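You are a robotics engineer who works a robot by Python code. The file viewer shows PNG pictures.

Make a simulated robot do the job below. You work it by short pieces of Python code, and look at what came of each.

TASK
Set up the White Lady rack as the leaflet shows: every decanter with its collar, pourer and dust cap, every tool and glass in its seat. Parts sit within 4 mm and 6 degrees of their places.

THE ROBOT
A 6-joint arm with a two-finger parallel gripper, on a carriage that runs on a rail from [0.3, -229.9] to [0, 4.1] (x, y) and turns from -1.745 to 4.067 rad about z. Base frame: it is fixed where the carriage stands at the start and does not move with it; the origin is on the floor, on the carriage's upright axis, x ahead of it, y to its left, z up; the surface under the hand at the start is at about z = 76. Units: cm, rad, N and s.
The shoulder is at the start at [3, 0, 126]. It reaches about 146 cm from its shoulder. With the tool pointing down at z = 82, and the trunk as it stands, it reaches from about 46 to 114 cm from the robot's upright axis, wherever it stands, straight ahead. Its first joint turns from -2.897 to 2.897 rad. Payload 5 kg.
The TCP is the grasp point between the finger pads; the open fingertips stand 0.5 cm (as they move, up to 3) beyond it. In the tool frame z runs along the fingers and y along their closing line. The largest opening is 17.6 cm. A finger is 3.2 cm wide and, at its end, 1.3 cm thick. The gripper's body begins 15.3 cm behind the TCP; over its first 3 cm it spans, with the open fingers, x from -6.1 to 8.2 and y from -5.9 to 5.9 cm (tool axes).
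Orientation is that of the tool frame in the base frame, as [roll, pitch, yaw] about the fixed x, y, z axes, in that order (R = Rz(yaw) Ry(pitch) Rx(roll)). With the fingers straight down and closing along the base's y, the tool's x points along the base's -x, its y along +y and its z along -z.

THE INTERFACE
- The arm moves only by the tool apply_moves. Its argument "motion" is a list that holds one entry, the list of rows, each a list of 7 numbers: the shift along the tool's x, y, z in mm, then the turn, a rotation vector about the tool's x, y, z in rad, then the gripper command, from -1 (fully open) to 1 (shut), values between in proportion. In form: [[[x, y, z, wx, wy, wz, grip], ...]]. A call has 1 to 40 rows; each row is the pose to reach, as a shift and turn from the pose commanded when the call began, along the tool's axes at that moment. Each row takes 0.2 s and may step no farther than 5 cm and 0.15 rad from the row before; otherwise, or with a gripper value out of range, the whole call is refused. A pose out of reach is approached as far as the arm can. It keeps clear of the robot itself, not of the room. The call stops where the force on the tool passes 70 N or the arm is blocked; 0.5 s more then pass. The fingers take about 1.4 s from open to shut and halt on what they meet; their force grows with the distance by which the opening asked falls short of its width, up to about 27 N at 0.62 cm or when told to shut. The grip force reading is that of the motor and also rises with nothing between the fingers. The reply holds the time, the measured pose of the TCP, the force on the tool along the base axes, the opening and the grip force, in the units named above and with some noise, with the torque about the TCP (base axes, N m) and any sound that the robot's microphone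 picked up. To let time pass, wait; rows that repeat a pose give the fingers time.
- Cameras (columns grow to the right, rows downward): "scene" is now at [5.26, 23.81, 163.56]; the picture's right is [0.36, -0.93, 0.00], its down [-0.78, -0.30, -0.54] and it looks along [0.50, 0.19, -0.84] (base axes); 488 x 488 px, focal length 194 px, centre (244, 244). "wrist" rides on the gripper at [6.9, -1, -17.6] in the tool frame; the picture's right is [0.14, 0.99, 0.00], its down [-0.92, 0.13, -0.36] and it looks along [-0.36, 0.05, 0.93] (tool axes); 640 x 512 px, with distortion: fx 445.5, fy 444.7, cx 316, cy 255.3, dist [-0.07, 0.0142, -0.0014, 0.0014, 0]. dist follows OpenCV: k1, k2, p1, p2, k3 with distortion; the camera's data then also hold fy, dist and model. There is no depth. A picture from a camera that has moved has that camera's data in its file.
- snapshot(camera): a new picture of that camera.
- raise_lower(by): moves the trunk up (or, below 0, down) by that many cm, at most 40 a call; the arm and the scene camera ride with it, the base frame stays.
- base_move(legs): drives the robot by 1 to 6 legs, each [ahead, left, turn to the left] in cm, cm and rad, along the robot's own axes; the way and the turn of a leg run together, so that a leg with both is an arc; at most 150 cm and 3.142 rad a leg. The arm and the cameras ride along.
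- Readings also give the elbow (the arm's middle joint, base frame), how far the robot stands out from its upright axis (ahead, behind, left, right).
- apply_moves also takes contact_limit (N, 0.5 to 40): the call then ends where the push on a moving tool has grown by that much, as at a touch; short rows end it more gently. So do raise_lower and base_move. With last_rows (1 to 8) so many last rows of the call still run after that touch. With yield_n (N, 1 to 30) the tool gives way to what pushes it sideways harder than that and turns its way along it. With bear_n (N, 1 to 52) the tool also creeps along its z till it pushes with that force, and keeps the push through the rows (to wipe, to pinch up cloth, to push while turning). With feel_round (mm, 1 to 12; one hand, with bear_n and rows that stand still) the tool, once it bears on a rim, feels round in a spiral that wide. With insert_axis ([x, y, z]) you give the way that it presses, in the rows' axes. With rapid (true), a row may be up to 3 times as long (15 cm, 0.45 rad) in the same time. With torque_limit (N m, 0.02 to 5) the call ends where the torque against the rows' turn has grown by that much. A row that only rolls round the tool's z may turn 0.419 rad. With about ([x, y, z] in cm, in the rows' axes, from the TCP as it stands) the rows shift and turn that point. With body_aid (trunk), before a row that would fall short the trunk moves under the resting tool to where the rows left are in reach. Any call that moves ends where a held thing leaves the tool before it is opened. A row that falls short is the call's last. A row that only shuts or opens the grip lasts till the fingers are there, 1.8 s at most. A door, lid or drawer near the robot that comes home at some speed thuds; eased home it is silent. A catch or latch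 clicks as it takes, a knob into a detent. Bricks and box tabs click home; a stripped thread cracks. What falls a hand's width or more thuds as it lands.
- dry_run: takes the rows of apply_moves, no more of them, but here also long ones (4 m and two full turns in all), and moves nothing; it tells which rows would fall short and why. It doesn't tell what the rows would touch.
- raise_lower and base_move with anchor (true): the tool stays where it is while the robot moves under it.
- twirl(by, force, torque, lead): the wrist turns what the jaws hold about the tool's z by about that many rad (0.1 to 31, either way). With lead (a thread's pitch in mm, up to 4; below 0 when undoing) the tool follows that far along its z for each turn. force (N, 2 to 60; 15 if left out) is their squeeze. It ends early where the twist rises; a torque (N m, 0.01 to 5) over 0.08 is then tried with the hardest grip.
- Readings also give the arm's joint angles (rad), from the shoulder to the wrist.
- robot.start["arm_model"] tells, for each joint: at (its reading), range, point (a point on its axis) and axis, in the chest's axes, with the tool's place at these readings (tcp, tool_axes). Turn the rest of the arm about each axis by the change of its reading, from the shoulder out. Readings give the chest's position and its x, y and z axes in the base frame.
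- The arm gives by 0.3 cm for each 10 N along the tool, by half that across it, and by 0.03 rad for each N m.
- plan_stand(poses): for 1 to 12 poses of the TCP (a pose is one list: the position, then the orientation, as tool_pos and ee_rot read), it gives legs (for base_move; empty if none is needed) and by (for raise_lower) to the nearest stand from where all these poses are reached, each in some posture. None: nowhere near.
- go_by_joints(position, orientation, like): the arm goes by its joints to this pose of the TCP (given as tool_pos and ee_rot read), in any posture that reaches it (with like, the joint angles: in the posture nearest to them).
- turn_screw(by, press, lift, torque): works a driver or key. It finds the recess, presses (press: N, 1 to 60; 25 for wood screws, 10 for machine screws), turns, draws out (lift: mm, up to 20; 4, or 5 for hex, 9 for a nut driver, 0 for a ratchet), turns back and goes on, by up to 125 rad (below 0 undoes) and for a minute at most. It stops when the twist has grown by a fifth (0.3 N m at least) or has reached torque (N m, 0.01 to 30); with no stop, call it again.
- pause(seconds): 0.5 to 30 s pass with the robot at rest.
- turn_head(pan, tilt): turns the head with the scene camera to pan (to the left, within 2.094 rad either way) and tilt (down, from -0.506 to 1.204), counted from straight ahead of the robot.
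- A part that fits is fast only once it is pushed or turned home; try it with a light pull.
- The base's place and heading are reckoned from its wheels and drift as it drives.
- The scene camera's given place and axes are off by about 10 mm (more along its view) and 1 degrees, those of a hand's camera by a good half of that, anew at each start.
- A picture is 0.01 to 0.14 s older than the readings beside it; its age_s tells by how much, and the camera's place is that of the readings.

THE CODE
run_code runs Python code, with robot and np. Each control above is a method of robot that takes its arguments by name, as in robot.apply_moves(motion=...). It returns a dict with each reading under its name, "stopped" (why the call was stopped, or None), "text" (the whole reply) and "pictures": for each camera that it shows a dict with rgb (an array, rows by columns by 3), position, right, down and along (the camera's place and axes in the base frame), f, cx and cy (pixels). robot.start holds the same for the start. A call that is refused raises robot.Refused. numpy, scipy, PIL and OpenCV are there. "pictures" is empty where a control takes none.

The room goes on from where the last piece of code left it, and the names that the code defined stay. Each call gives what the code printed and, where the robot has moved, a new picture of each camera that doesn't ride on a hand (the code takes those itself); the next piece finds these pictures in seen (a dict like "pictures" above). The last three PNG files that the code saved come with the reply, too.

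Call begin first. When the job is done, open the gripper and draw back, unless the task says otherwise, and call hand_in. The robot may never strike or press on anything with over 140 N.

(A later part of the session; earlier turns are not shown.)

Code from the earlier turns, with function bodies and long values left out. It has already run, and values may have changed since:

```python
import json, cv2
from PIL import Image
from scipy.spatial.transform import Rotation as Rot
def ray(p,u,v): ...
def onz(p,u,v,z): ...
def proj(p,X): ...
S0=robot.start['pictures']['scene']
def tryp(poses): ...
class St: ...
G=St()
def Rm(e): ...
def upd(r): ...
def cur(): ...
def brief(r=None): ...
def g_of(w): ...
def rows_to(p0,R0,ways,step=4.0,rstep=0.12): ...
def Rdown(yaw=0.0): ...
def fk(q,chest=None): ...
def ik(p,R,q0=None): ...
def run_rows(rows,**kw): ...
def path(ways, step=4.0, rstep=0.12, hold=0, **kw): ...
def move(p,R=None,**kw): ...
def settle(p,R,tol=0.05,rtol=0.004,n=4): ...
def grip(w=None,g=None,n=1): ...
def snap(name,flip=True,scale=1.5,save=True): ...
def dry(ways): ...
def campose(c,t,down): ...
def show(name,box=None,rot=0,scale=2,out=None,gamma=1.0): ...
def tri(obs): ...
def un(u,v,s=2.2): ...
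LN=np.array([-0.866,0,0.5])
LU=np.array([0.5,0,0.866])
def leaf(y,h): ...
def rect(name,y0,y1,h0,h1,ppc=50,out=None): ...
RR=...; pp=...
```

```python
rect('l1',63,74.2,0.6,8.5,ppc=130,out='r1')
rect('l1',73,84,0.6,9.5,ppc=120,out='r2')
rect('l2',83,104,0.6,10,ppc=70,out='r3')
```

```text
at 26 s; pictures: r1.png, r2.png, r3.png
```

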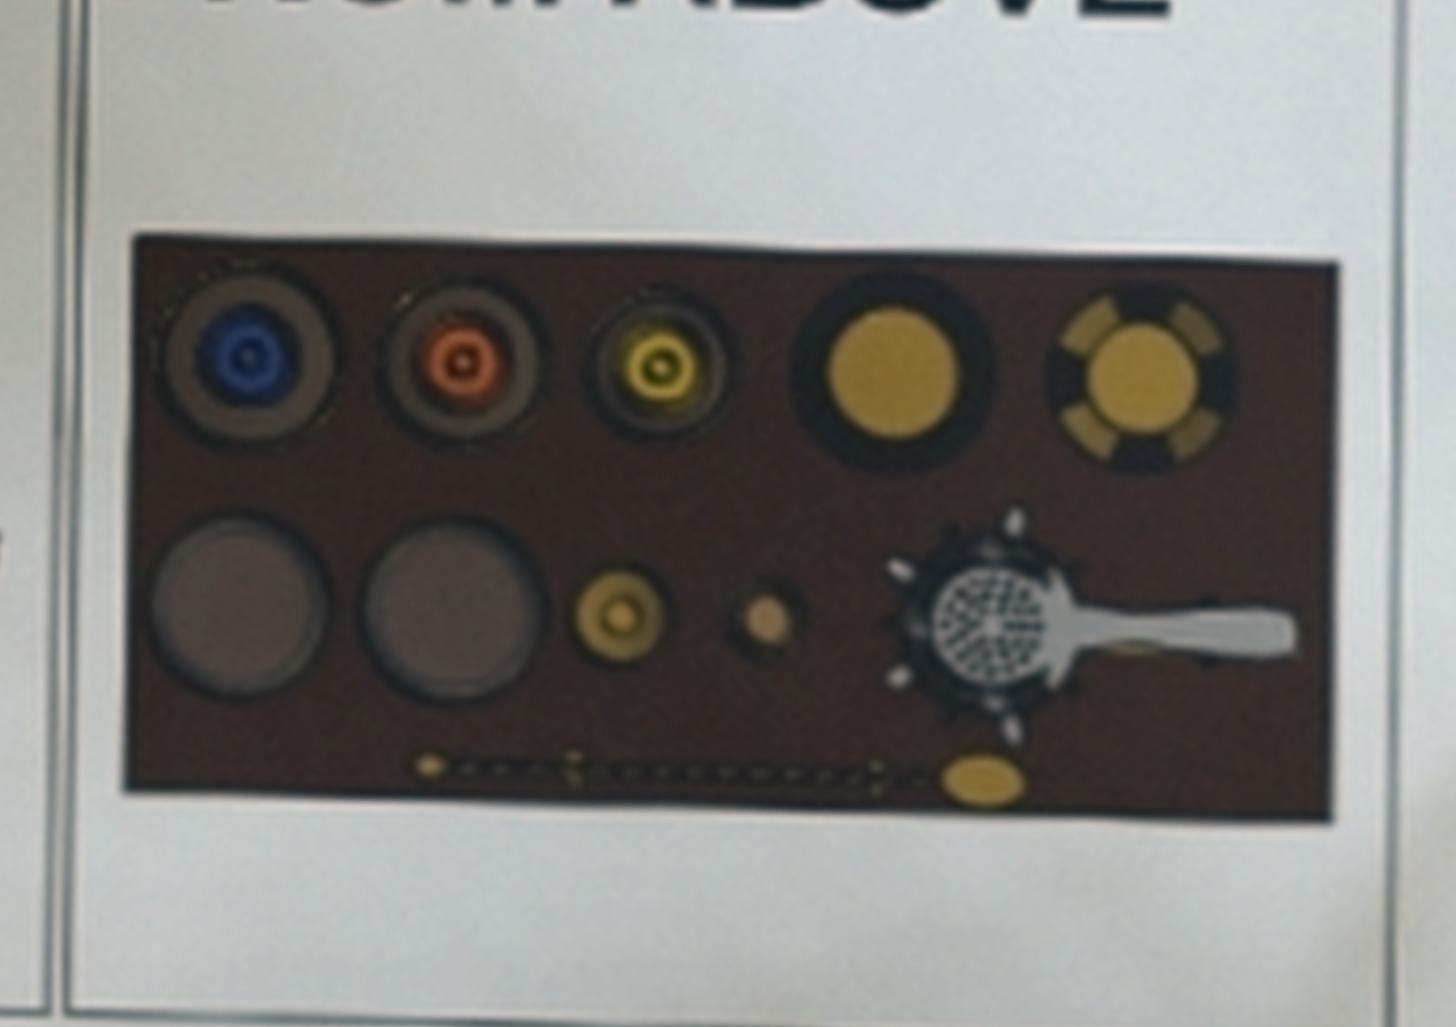

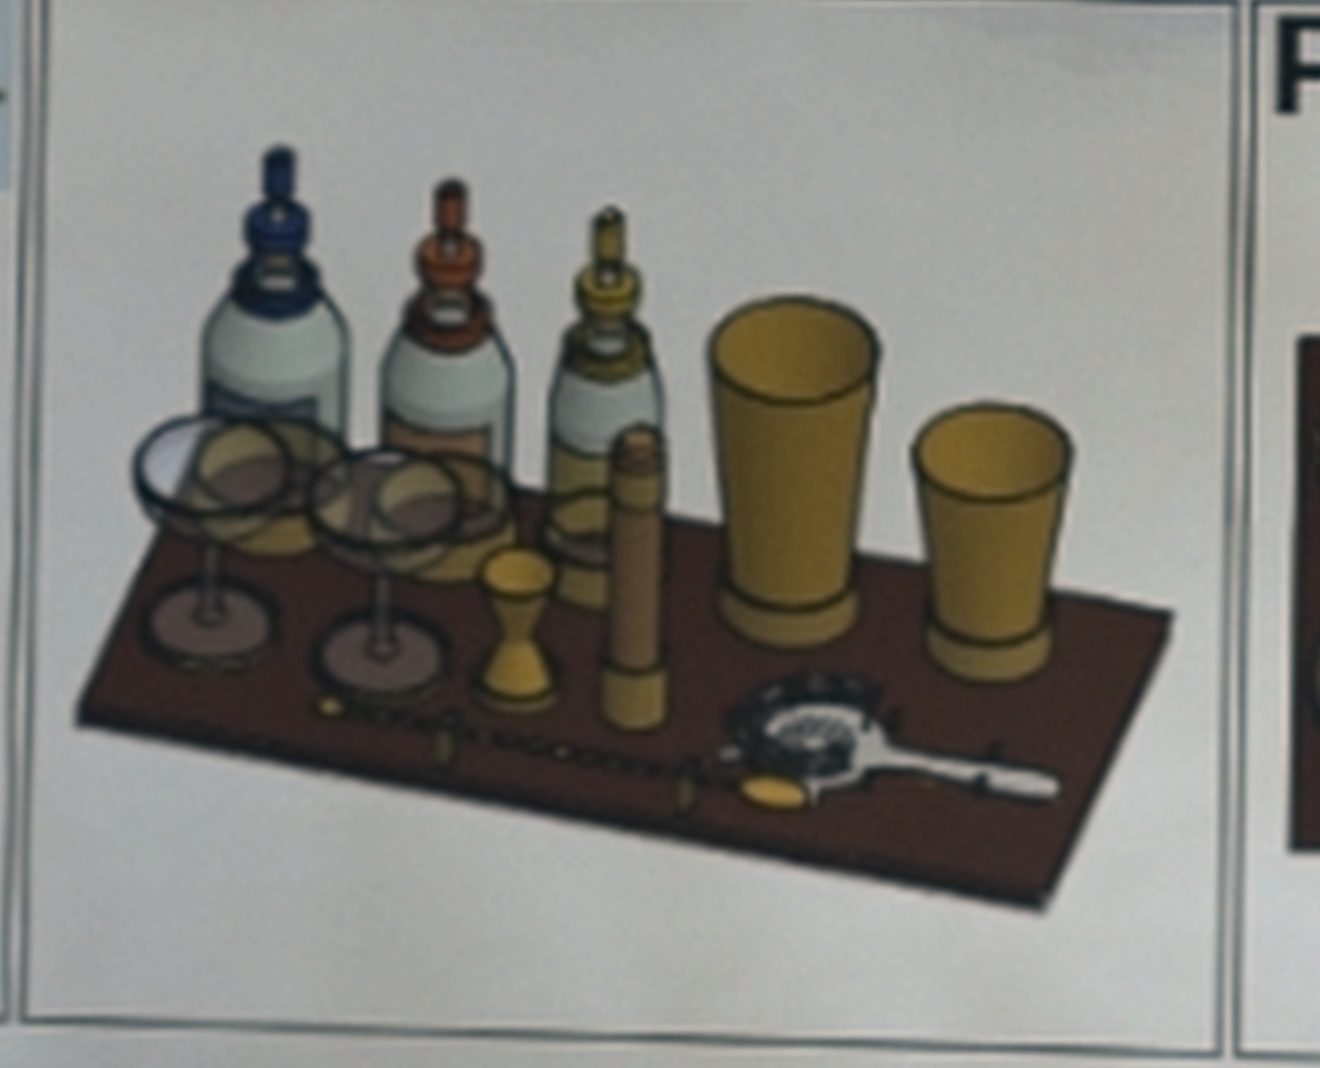

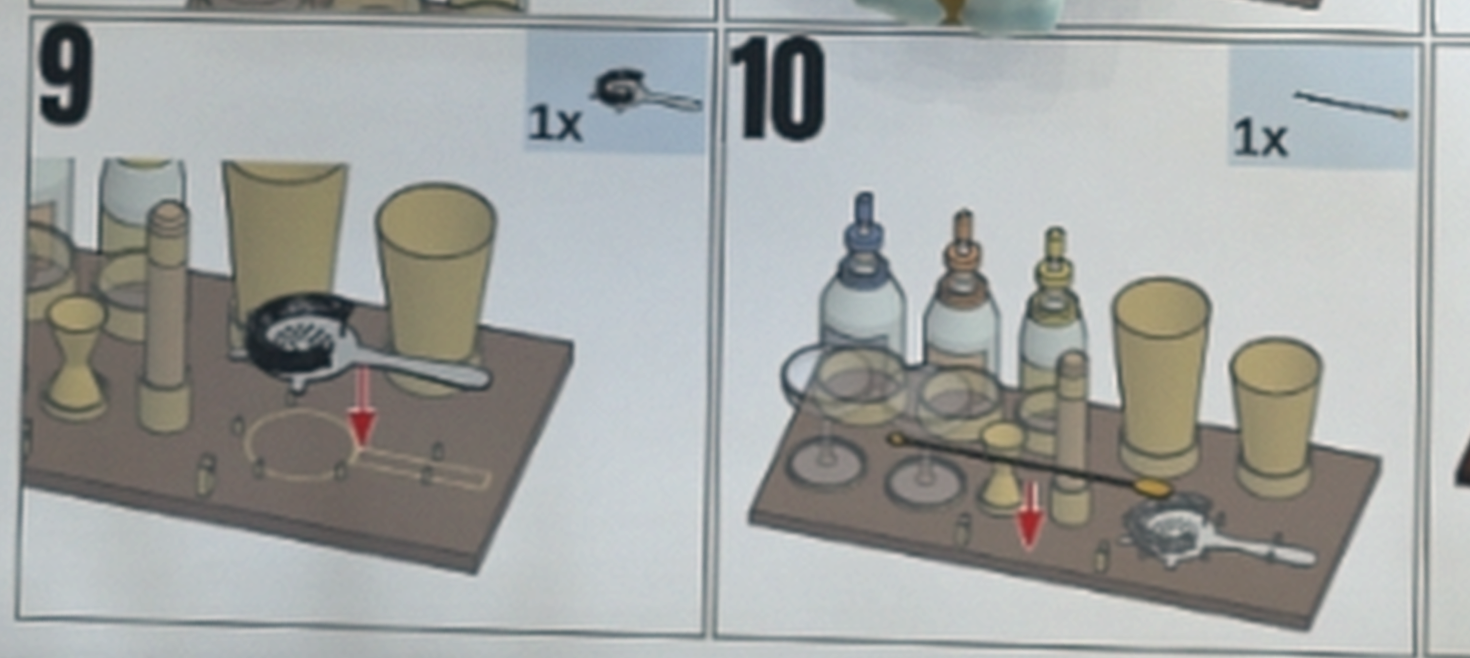

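```python
for n,y,h in [('l3',86,22),('l4',80,30)]:
    t=leaf(y,h);pp,RR=campose(t+LN*26,t,[0,0,1]);print(pp,ik(pp,RR))
    move(pp,RR,hold=2);brief()
    if n=='l3':
        snap(n,save=False)
    else: snap(n,save=False)
rect('l4',73,95,18,27.5,ppc=68,out='r1')
rect('l3',72,95,9,19,ppc=65,out='r2')
show('l4',rot=180,scale=2.2,gamma=0.8)
```

```text
[77.315 85.721 98.823] (array([-0.267,  0.99 ,  0.   ,  1.241, -0.913,  0.713,  1.768]), 4.1935599945494766e-14)
t 26.8 pos [77.27, 85.74, 98.9] rot [3.028, 0.665, 2.965] F [-0.1, -0.2, -1.0] T [0.04, 0.02, 0.02] w 0.0 gf 14.5 q [-0.267, 0.986, 0.0, 1.244, -0.908, 0.709, 1.765]  
   > mean force: [0.17, -0.6, 0.56]
   > joints allow a turn about the tool's z of: [1.222, -4.712]
[ 81.315  79.721 105.751] (array([-0.196,  0.892,  0.   ,  1.302, -0.879,  0.692,  1.668]), 3.9163291107587024e-11)
t 28.1 pos [81.21, 79.68, 105.73] rot [3.029, 0.667, 2.964] F [0.1, -0.2, 0.1] T [0.0, 0.04, 0.04] w 0.0 gf 14.7 q [-0.195, 0.888, 0.0, 1.306, -0.878, 0.689, 1.667]  
   > mean force: [0.57, -0.27, 0.88]
   > joints allow a turn about the tool's z of: [1.222, -4.712]
at 28 s; pictures: scene, r1.png, r2.png, l4.png
```

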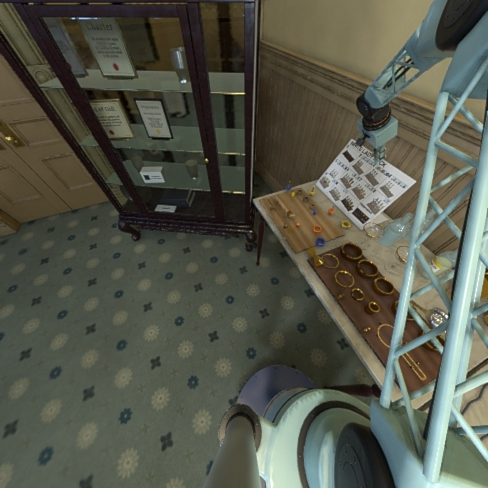

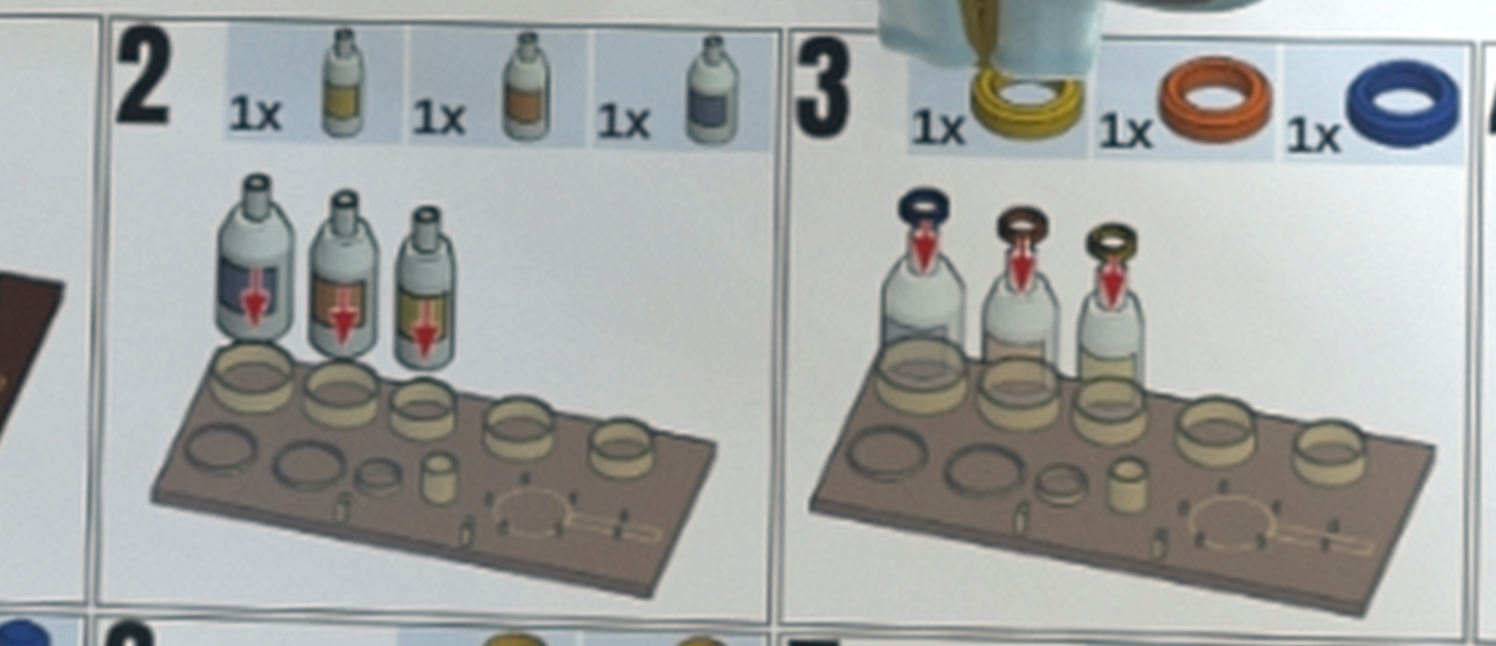

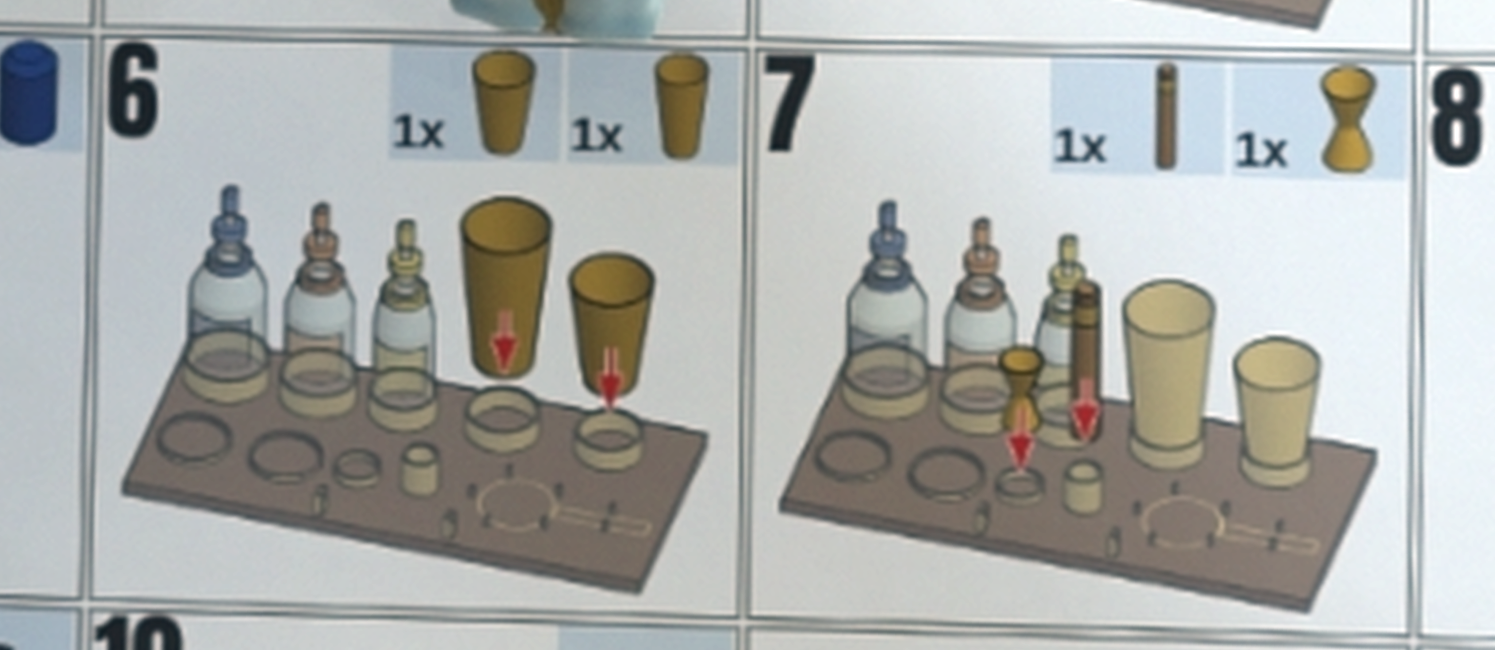

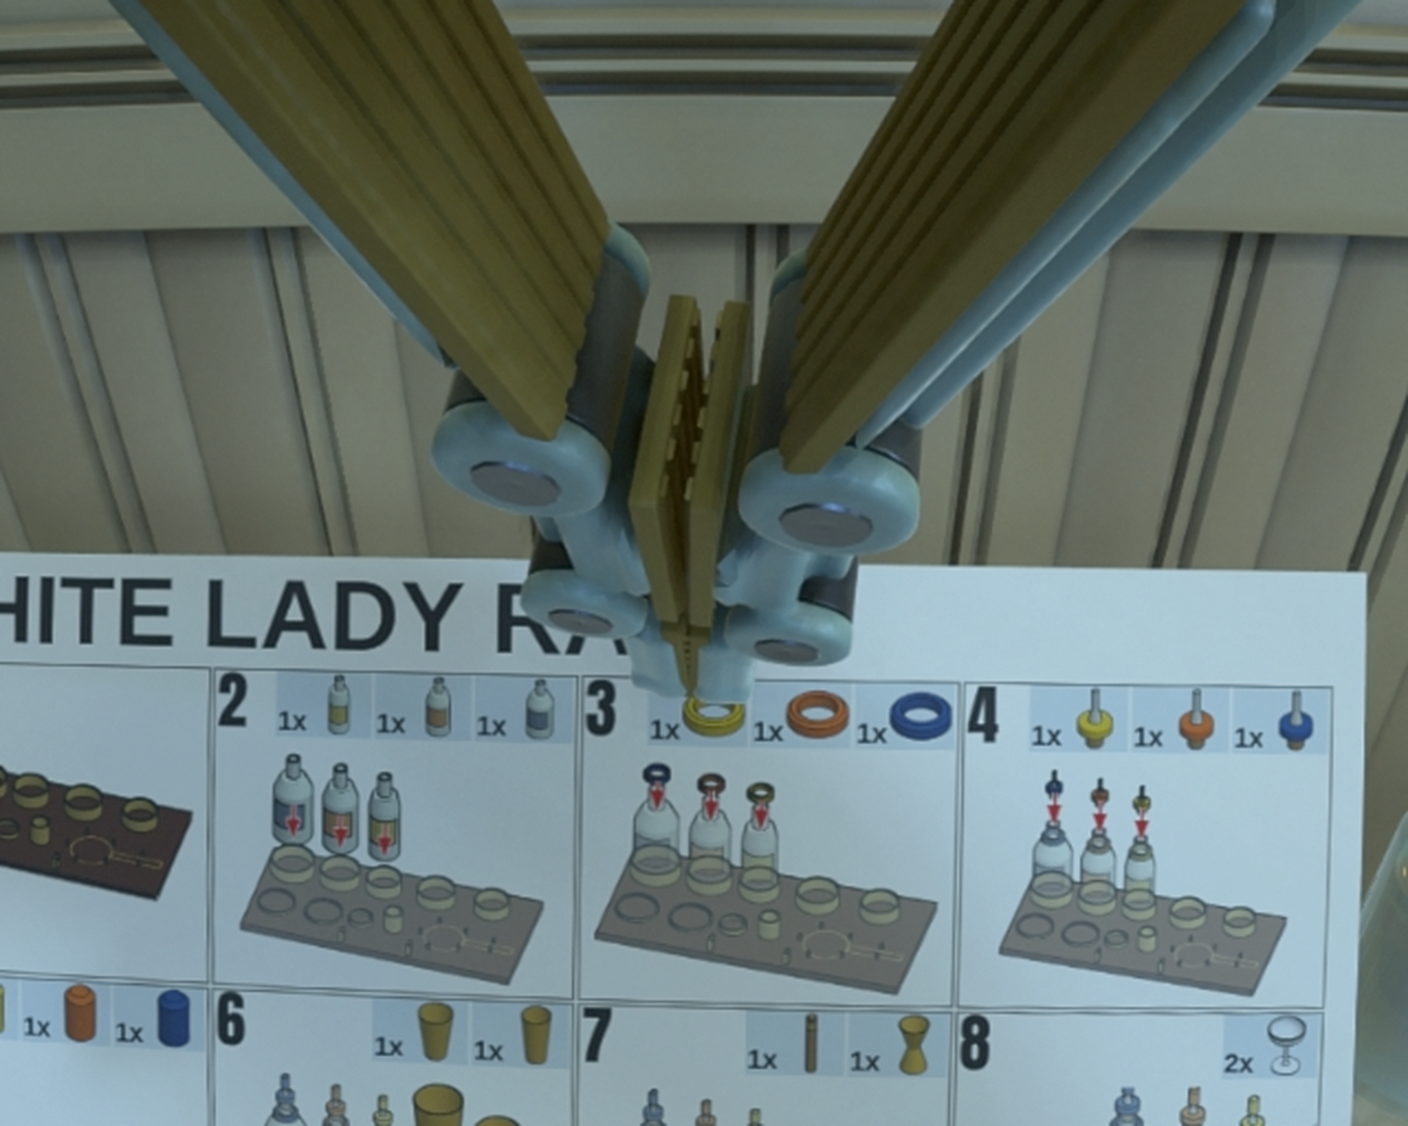

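```python
def look(name,c,t,down,show_=True,rot=180,scale=2.2,gamma=0.8):
    pp,RR=campose(c,t,down);q,e=ik(pp,RR)
    if e>0.05: print('IK fail',name,pp,q,e);return
    r=move(pp,RR,hold=3)
    if r['stopped']: brief();raise RuntimeError('stopped')
    snap(name,save=False)
    if show_: show(name,rot=rot,scale=scale,gamma=gamma)
move([62,80,110])
grip(g=-1)
look('m1',[44,84,118],[50,86,76],[1,0.15,0]);brief()
look('m2',[42,68,110],[50,72,76],[1,0.15,0]);brief()
look('m3',[40,90,108],[50,95,76],[1,0.15,0]);brief()
```

```text
t 33.5 pos [46.97, 84.62, 99.11] rot [-3.136, -0.218, -3.136] F [0.5, 1.2, 0.1] T [0.03, -0.02, 0.03] w 17.6 gf 0.0 q [-0.281, 0.899, 0.0, 1.286, 0.202, 1.093, 0.878]  
   > mean force: [-0.79, 0.07, -0.39]
   > joints allow a turn about the tool's z of: [2.094, -3.84]
t 35.2 pos [46.55, 69.98, 91.65] rot [3.077, -0.146, -3.121] F [-0.3, 0.0, -0.5] T [-0.02, 0.0, -0.04] w 17.6 gf 0.1 q [-0.195, 0.785, 0.0, 1.759, 0.251, 0.654, 0.682]  
   > mean force: [0.07, -0.84, -0.55]
   > joints allow a turn about the tool's z of: [2.269, -3.665]
t 37.2 pos [45.6, 92.59, 89.97] rot [3.042, -0.064, -3.125] F [-0.8, -0.3, -0.2] T [0.02, 0.01, 0.01] w 17.6 gf 0.0 q [-0.365, 0.984, 0.0, 1.299, 0.145, 0.808, 0.96]  
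   > mean force: [0.38, 0.77, 0.18]
   > joints allow a turn about the tool's z of: [1.92, -3.84]
at 37 s; pictures: scene, m1.png, m2.png, m3.png
```

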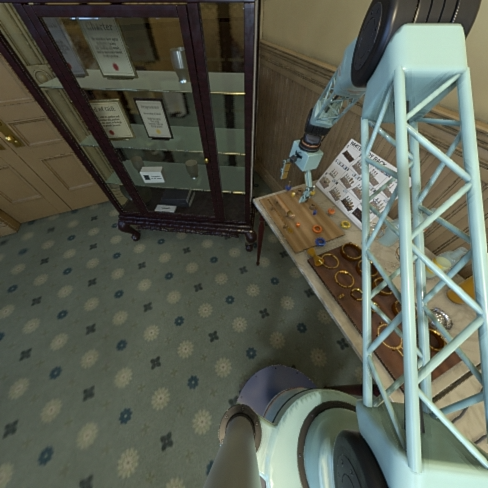

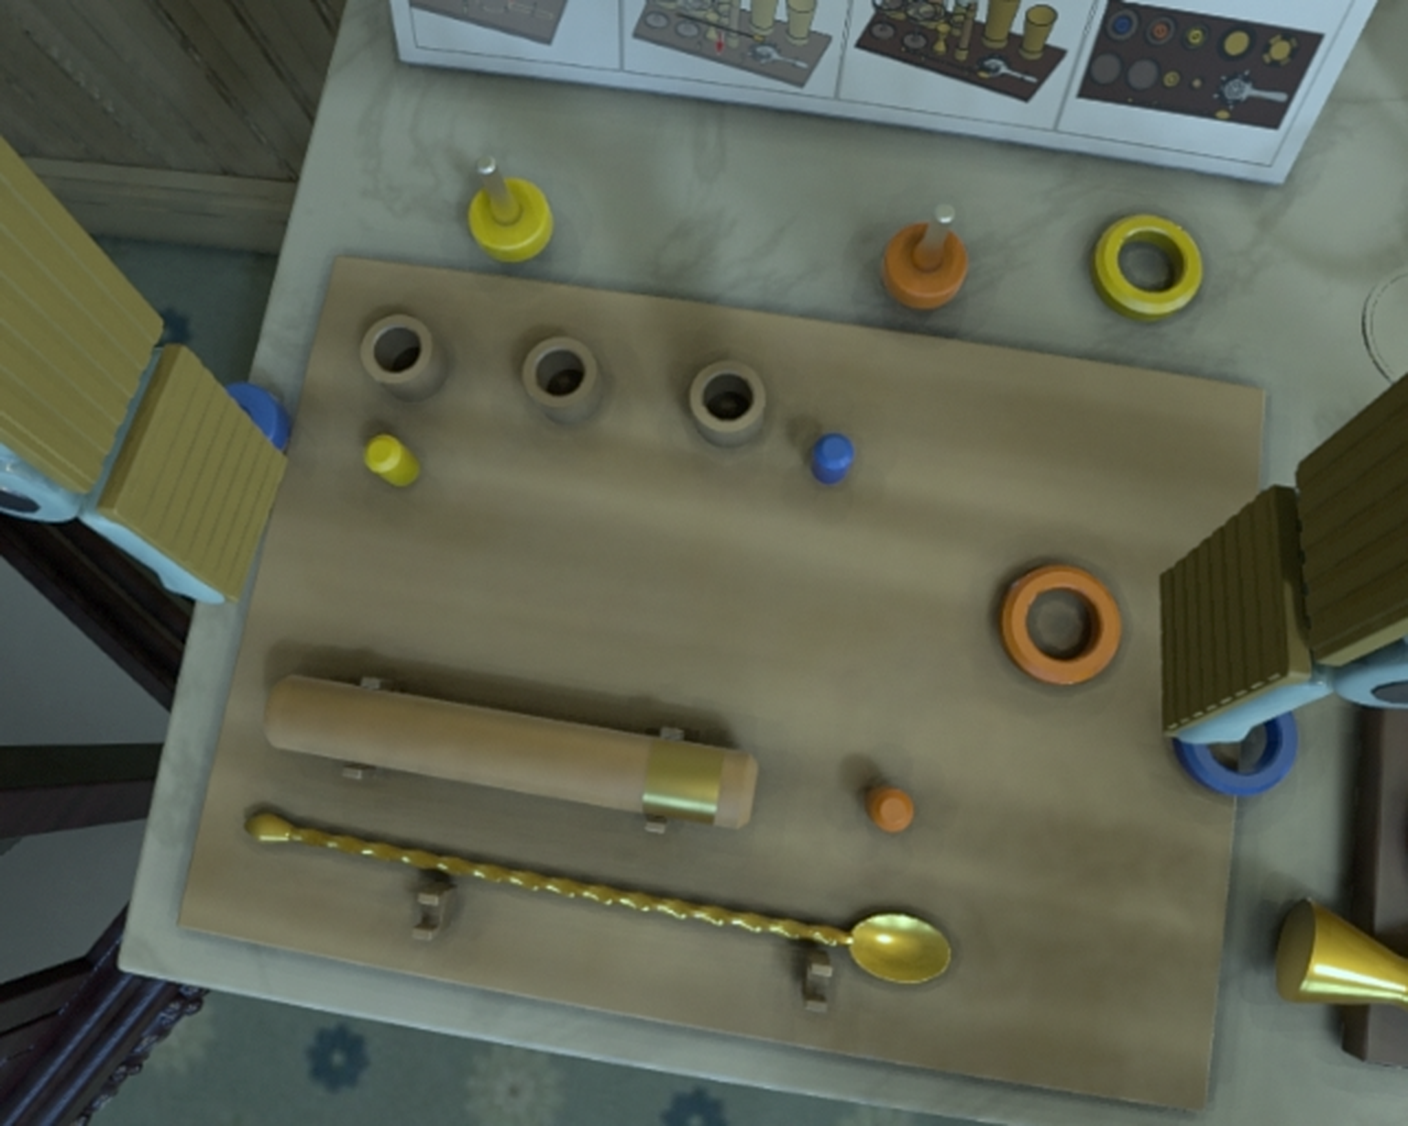

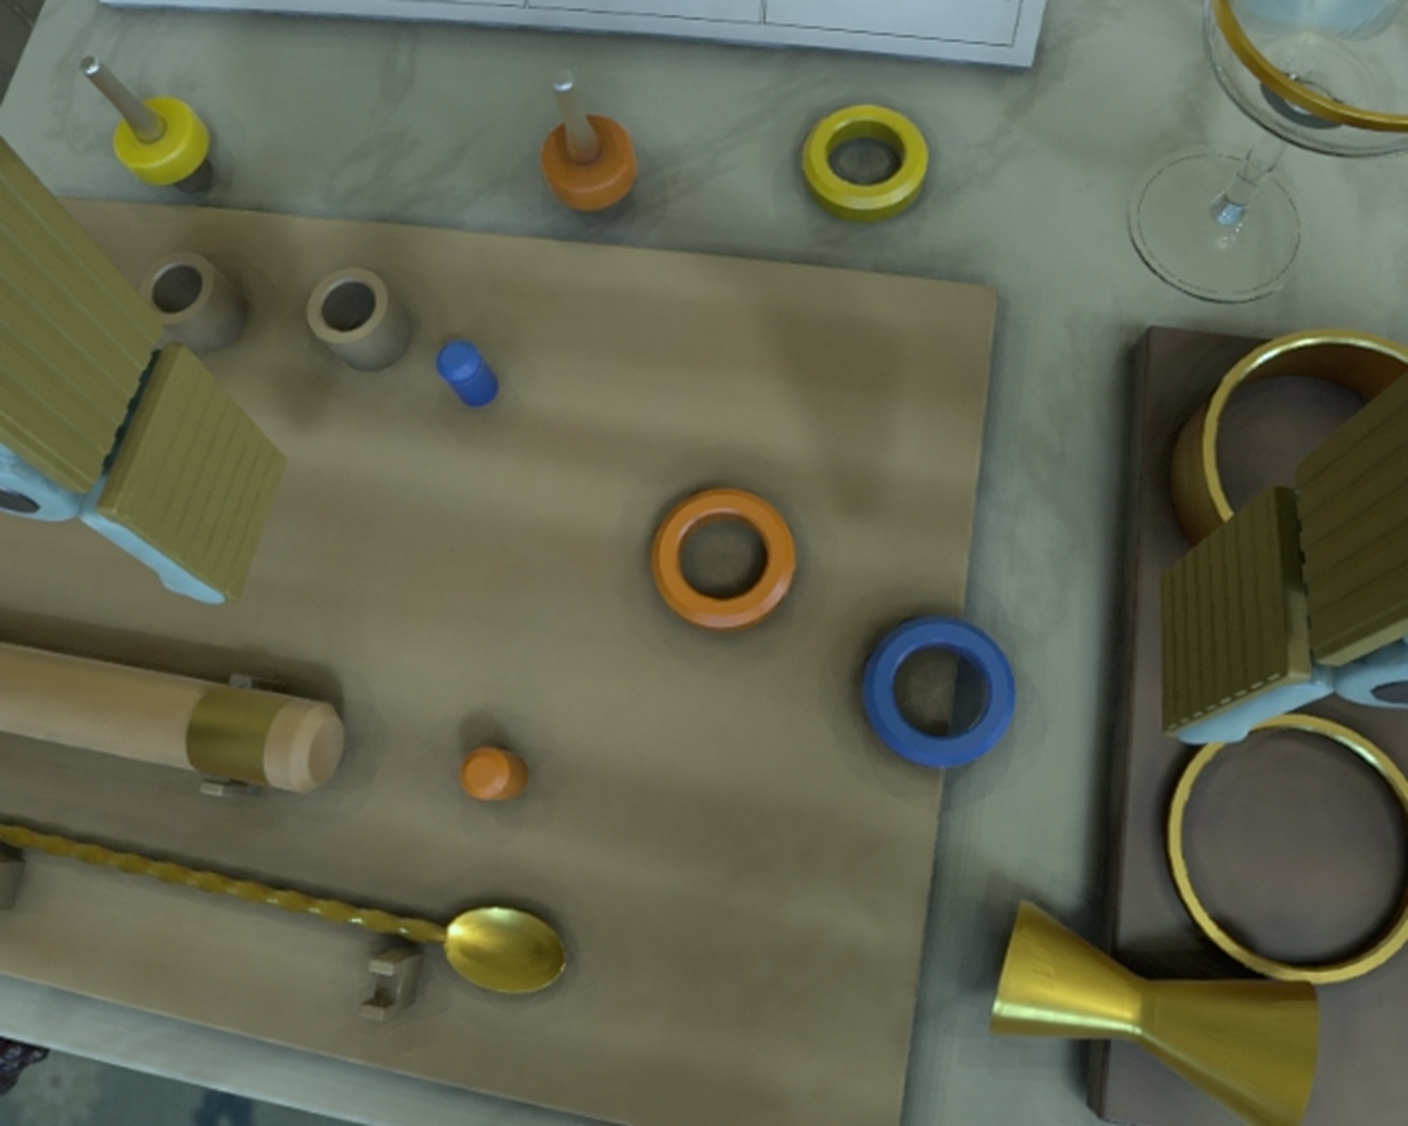

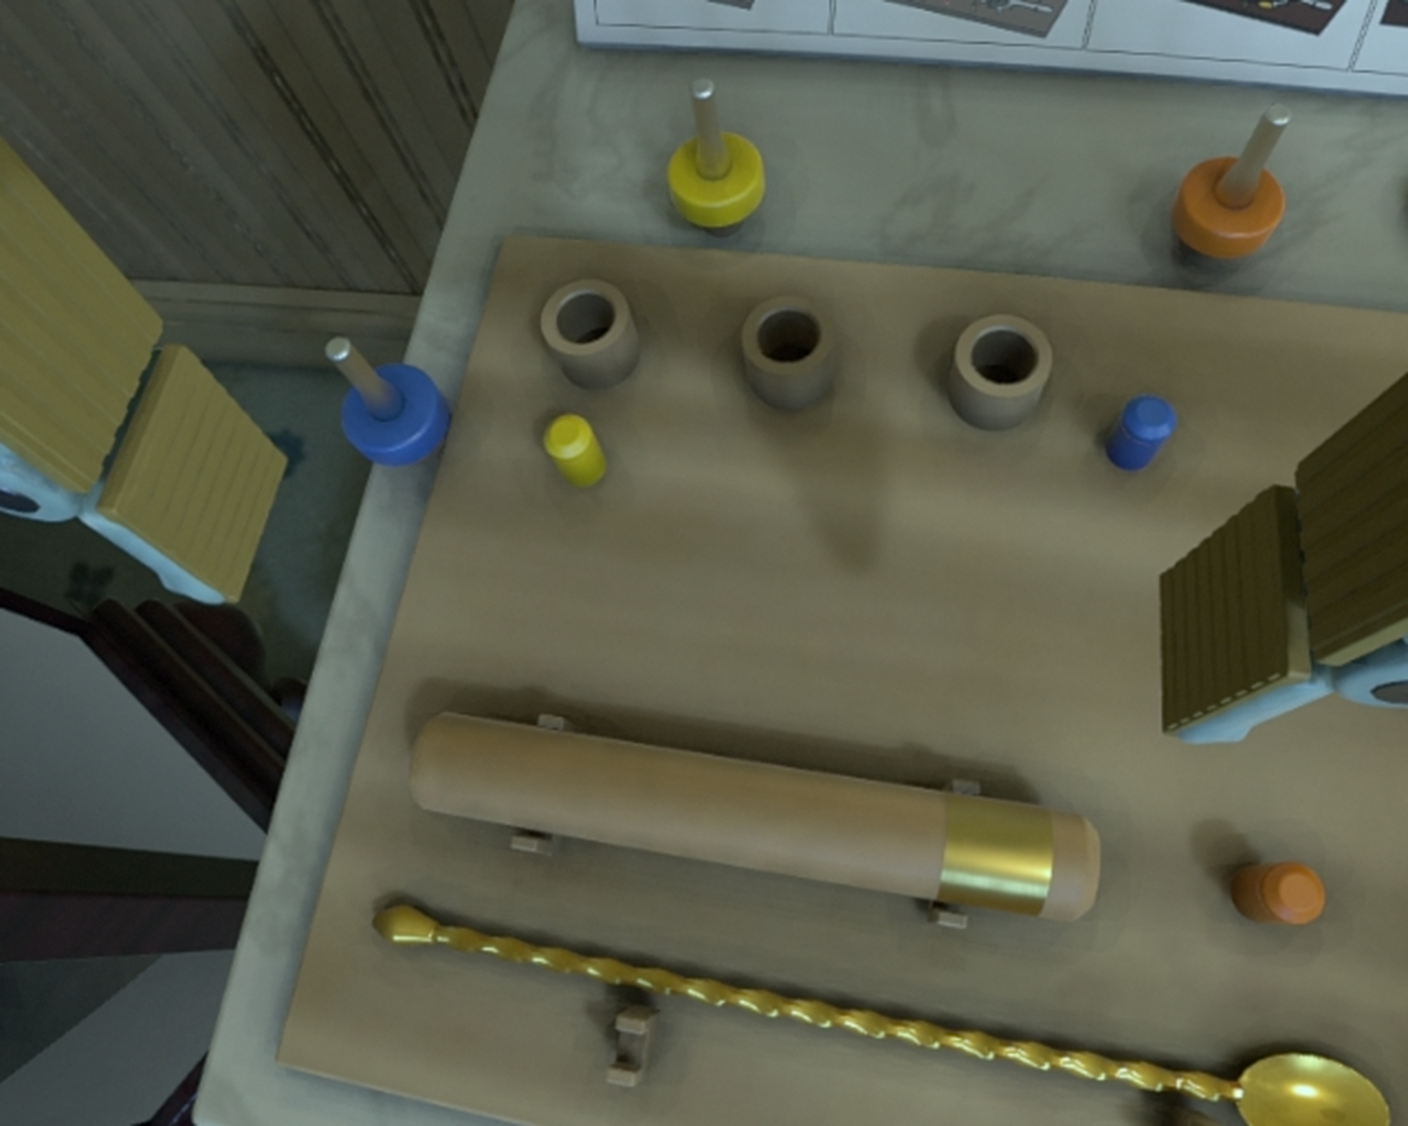

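```python
def view(name,tp,yaw,tilt=(0,0)):
    R=Rot.from_rotvec([tilt[0],tilt[1],0]).as_matrix()@Rdown(yaw)
    q,e=ik(np.array(tp,float),R)
    if e>0.05: print('IK fail',name,q,e);return
    r=move(tp,R,hold=4)
    if r['stopped']: brief();raise RuntimeError('stopped')
    snap(name,save=False);print(name,G.last['tool_pos'],G.last['joint angles'])
def mosaic(names,out,cols=2,rot=180,scale=1.1,gamma=0.8):
    ims=[np.array(Image.fromarray((255*(G.pics[n]['rgb']/255.)**gamma).astype(np.uint8)).rotate(rot).resize((int(640*scale),int(512*scale)),Image.LANCZOS)) for n in names]
    while len(ims)%cols: ims.append(ims[0]*0)
    Image.fromarray(np.vstack([np.hstack(ims[i:i+cols]) for i in range(0,len(ims),cols)])).save(out+'.png')
move([46,85,100])
view('c1',[50,82,99],1.57)
view('c2',[52,78,99],2.9)
view('c3',[48,52,98],2.9)
view('c4',[48,48,96],1.57)
view('c5',[46,46,94],0)
view('c6',[46,26,94],0)
view('c7',[48,12,94],0)
view('c8',[50,16,96],1.57)
view('c9',[50,28,96],-1.4)
view('c10',[50,55,97],-1.2)
view('c11',[48,80,97],-1.0)
view('c12',[45,62,97],0)
mosaic(['c1','c2','c3','c4'],'a');mosaic(['c5','c6','c7','c8'],'b');mosaic(['c9','c10','c11','c12'],'c')
```

```text
c1 [49.98, 81.92, 99.06] [-0.305, 0.831, 0.0, 1.426, -0.007, 0.899, -0.559]
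c2 [51.98, 77.93, 98.86] [-0.262, 0.796, 0.0, 1.506, -0.002, 0.836, -1.927]
c3 [47.99, 51.96, 98.12] [-0.084, 0.565, 0.0, 2.079, -0.002, 0.494, -2.101]
c4 [48.03, 48.12, 95.9] [-0.035, 0.574, 0.0, 2.147, 0.023, 0.421, -0.852]
c5 [46.01, 46.05, 93.95] [-0.04, 0.581, 0.0, 2.215, -0.017, 0.353, 0.766]
c6 [45.98, 25.8, 94.07] [0.276, 0.504, 0.0, 2.461, 0.003, 0.175, 0.426]
c7 [47.86, 12.04, 93.87] [0.569, 0.496, 0.0, 2.503, 0.009, 0.141, 0.129]
c8 [50.16, 16.09, 96.05] [0.492, 0.471, 0.0, 2.435, -0.017, 0.234, -1.337]
c9 [50.03, 27.89, 96.03] [0.274, 0.497, 0.0, 2.353, 0.017, 0.295, 1.82]
c10 [50.02, 55.03, 96.91] [-0.094, 0.614, 0.0, 2.004, -0.005, 0.522, 2.007]
c11 [47.87, 79.96, 97.02] [-0.314, 0.806, 0.0, 1.532, -0.005, 0.799, 2.026]
c12 [44.95, 62.14, 97.14] [-0.211, 0.634, 0.0, 1.948, 0.012, 0.565, 0.909]
at 75 s; pictures: scene, a.png, b.png, c.png
```

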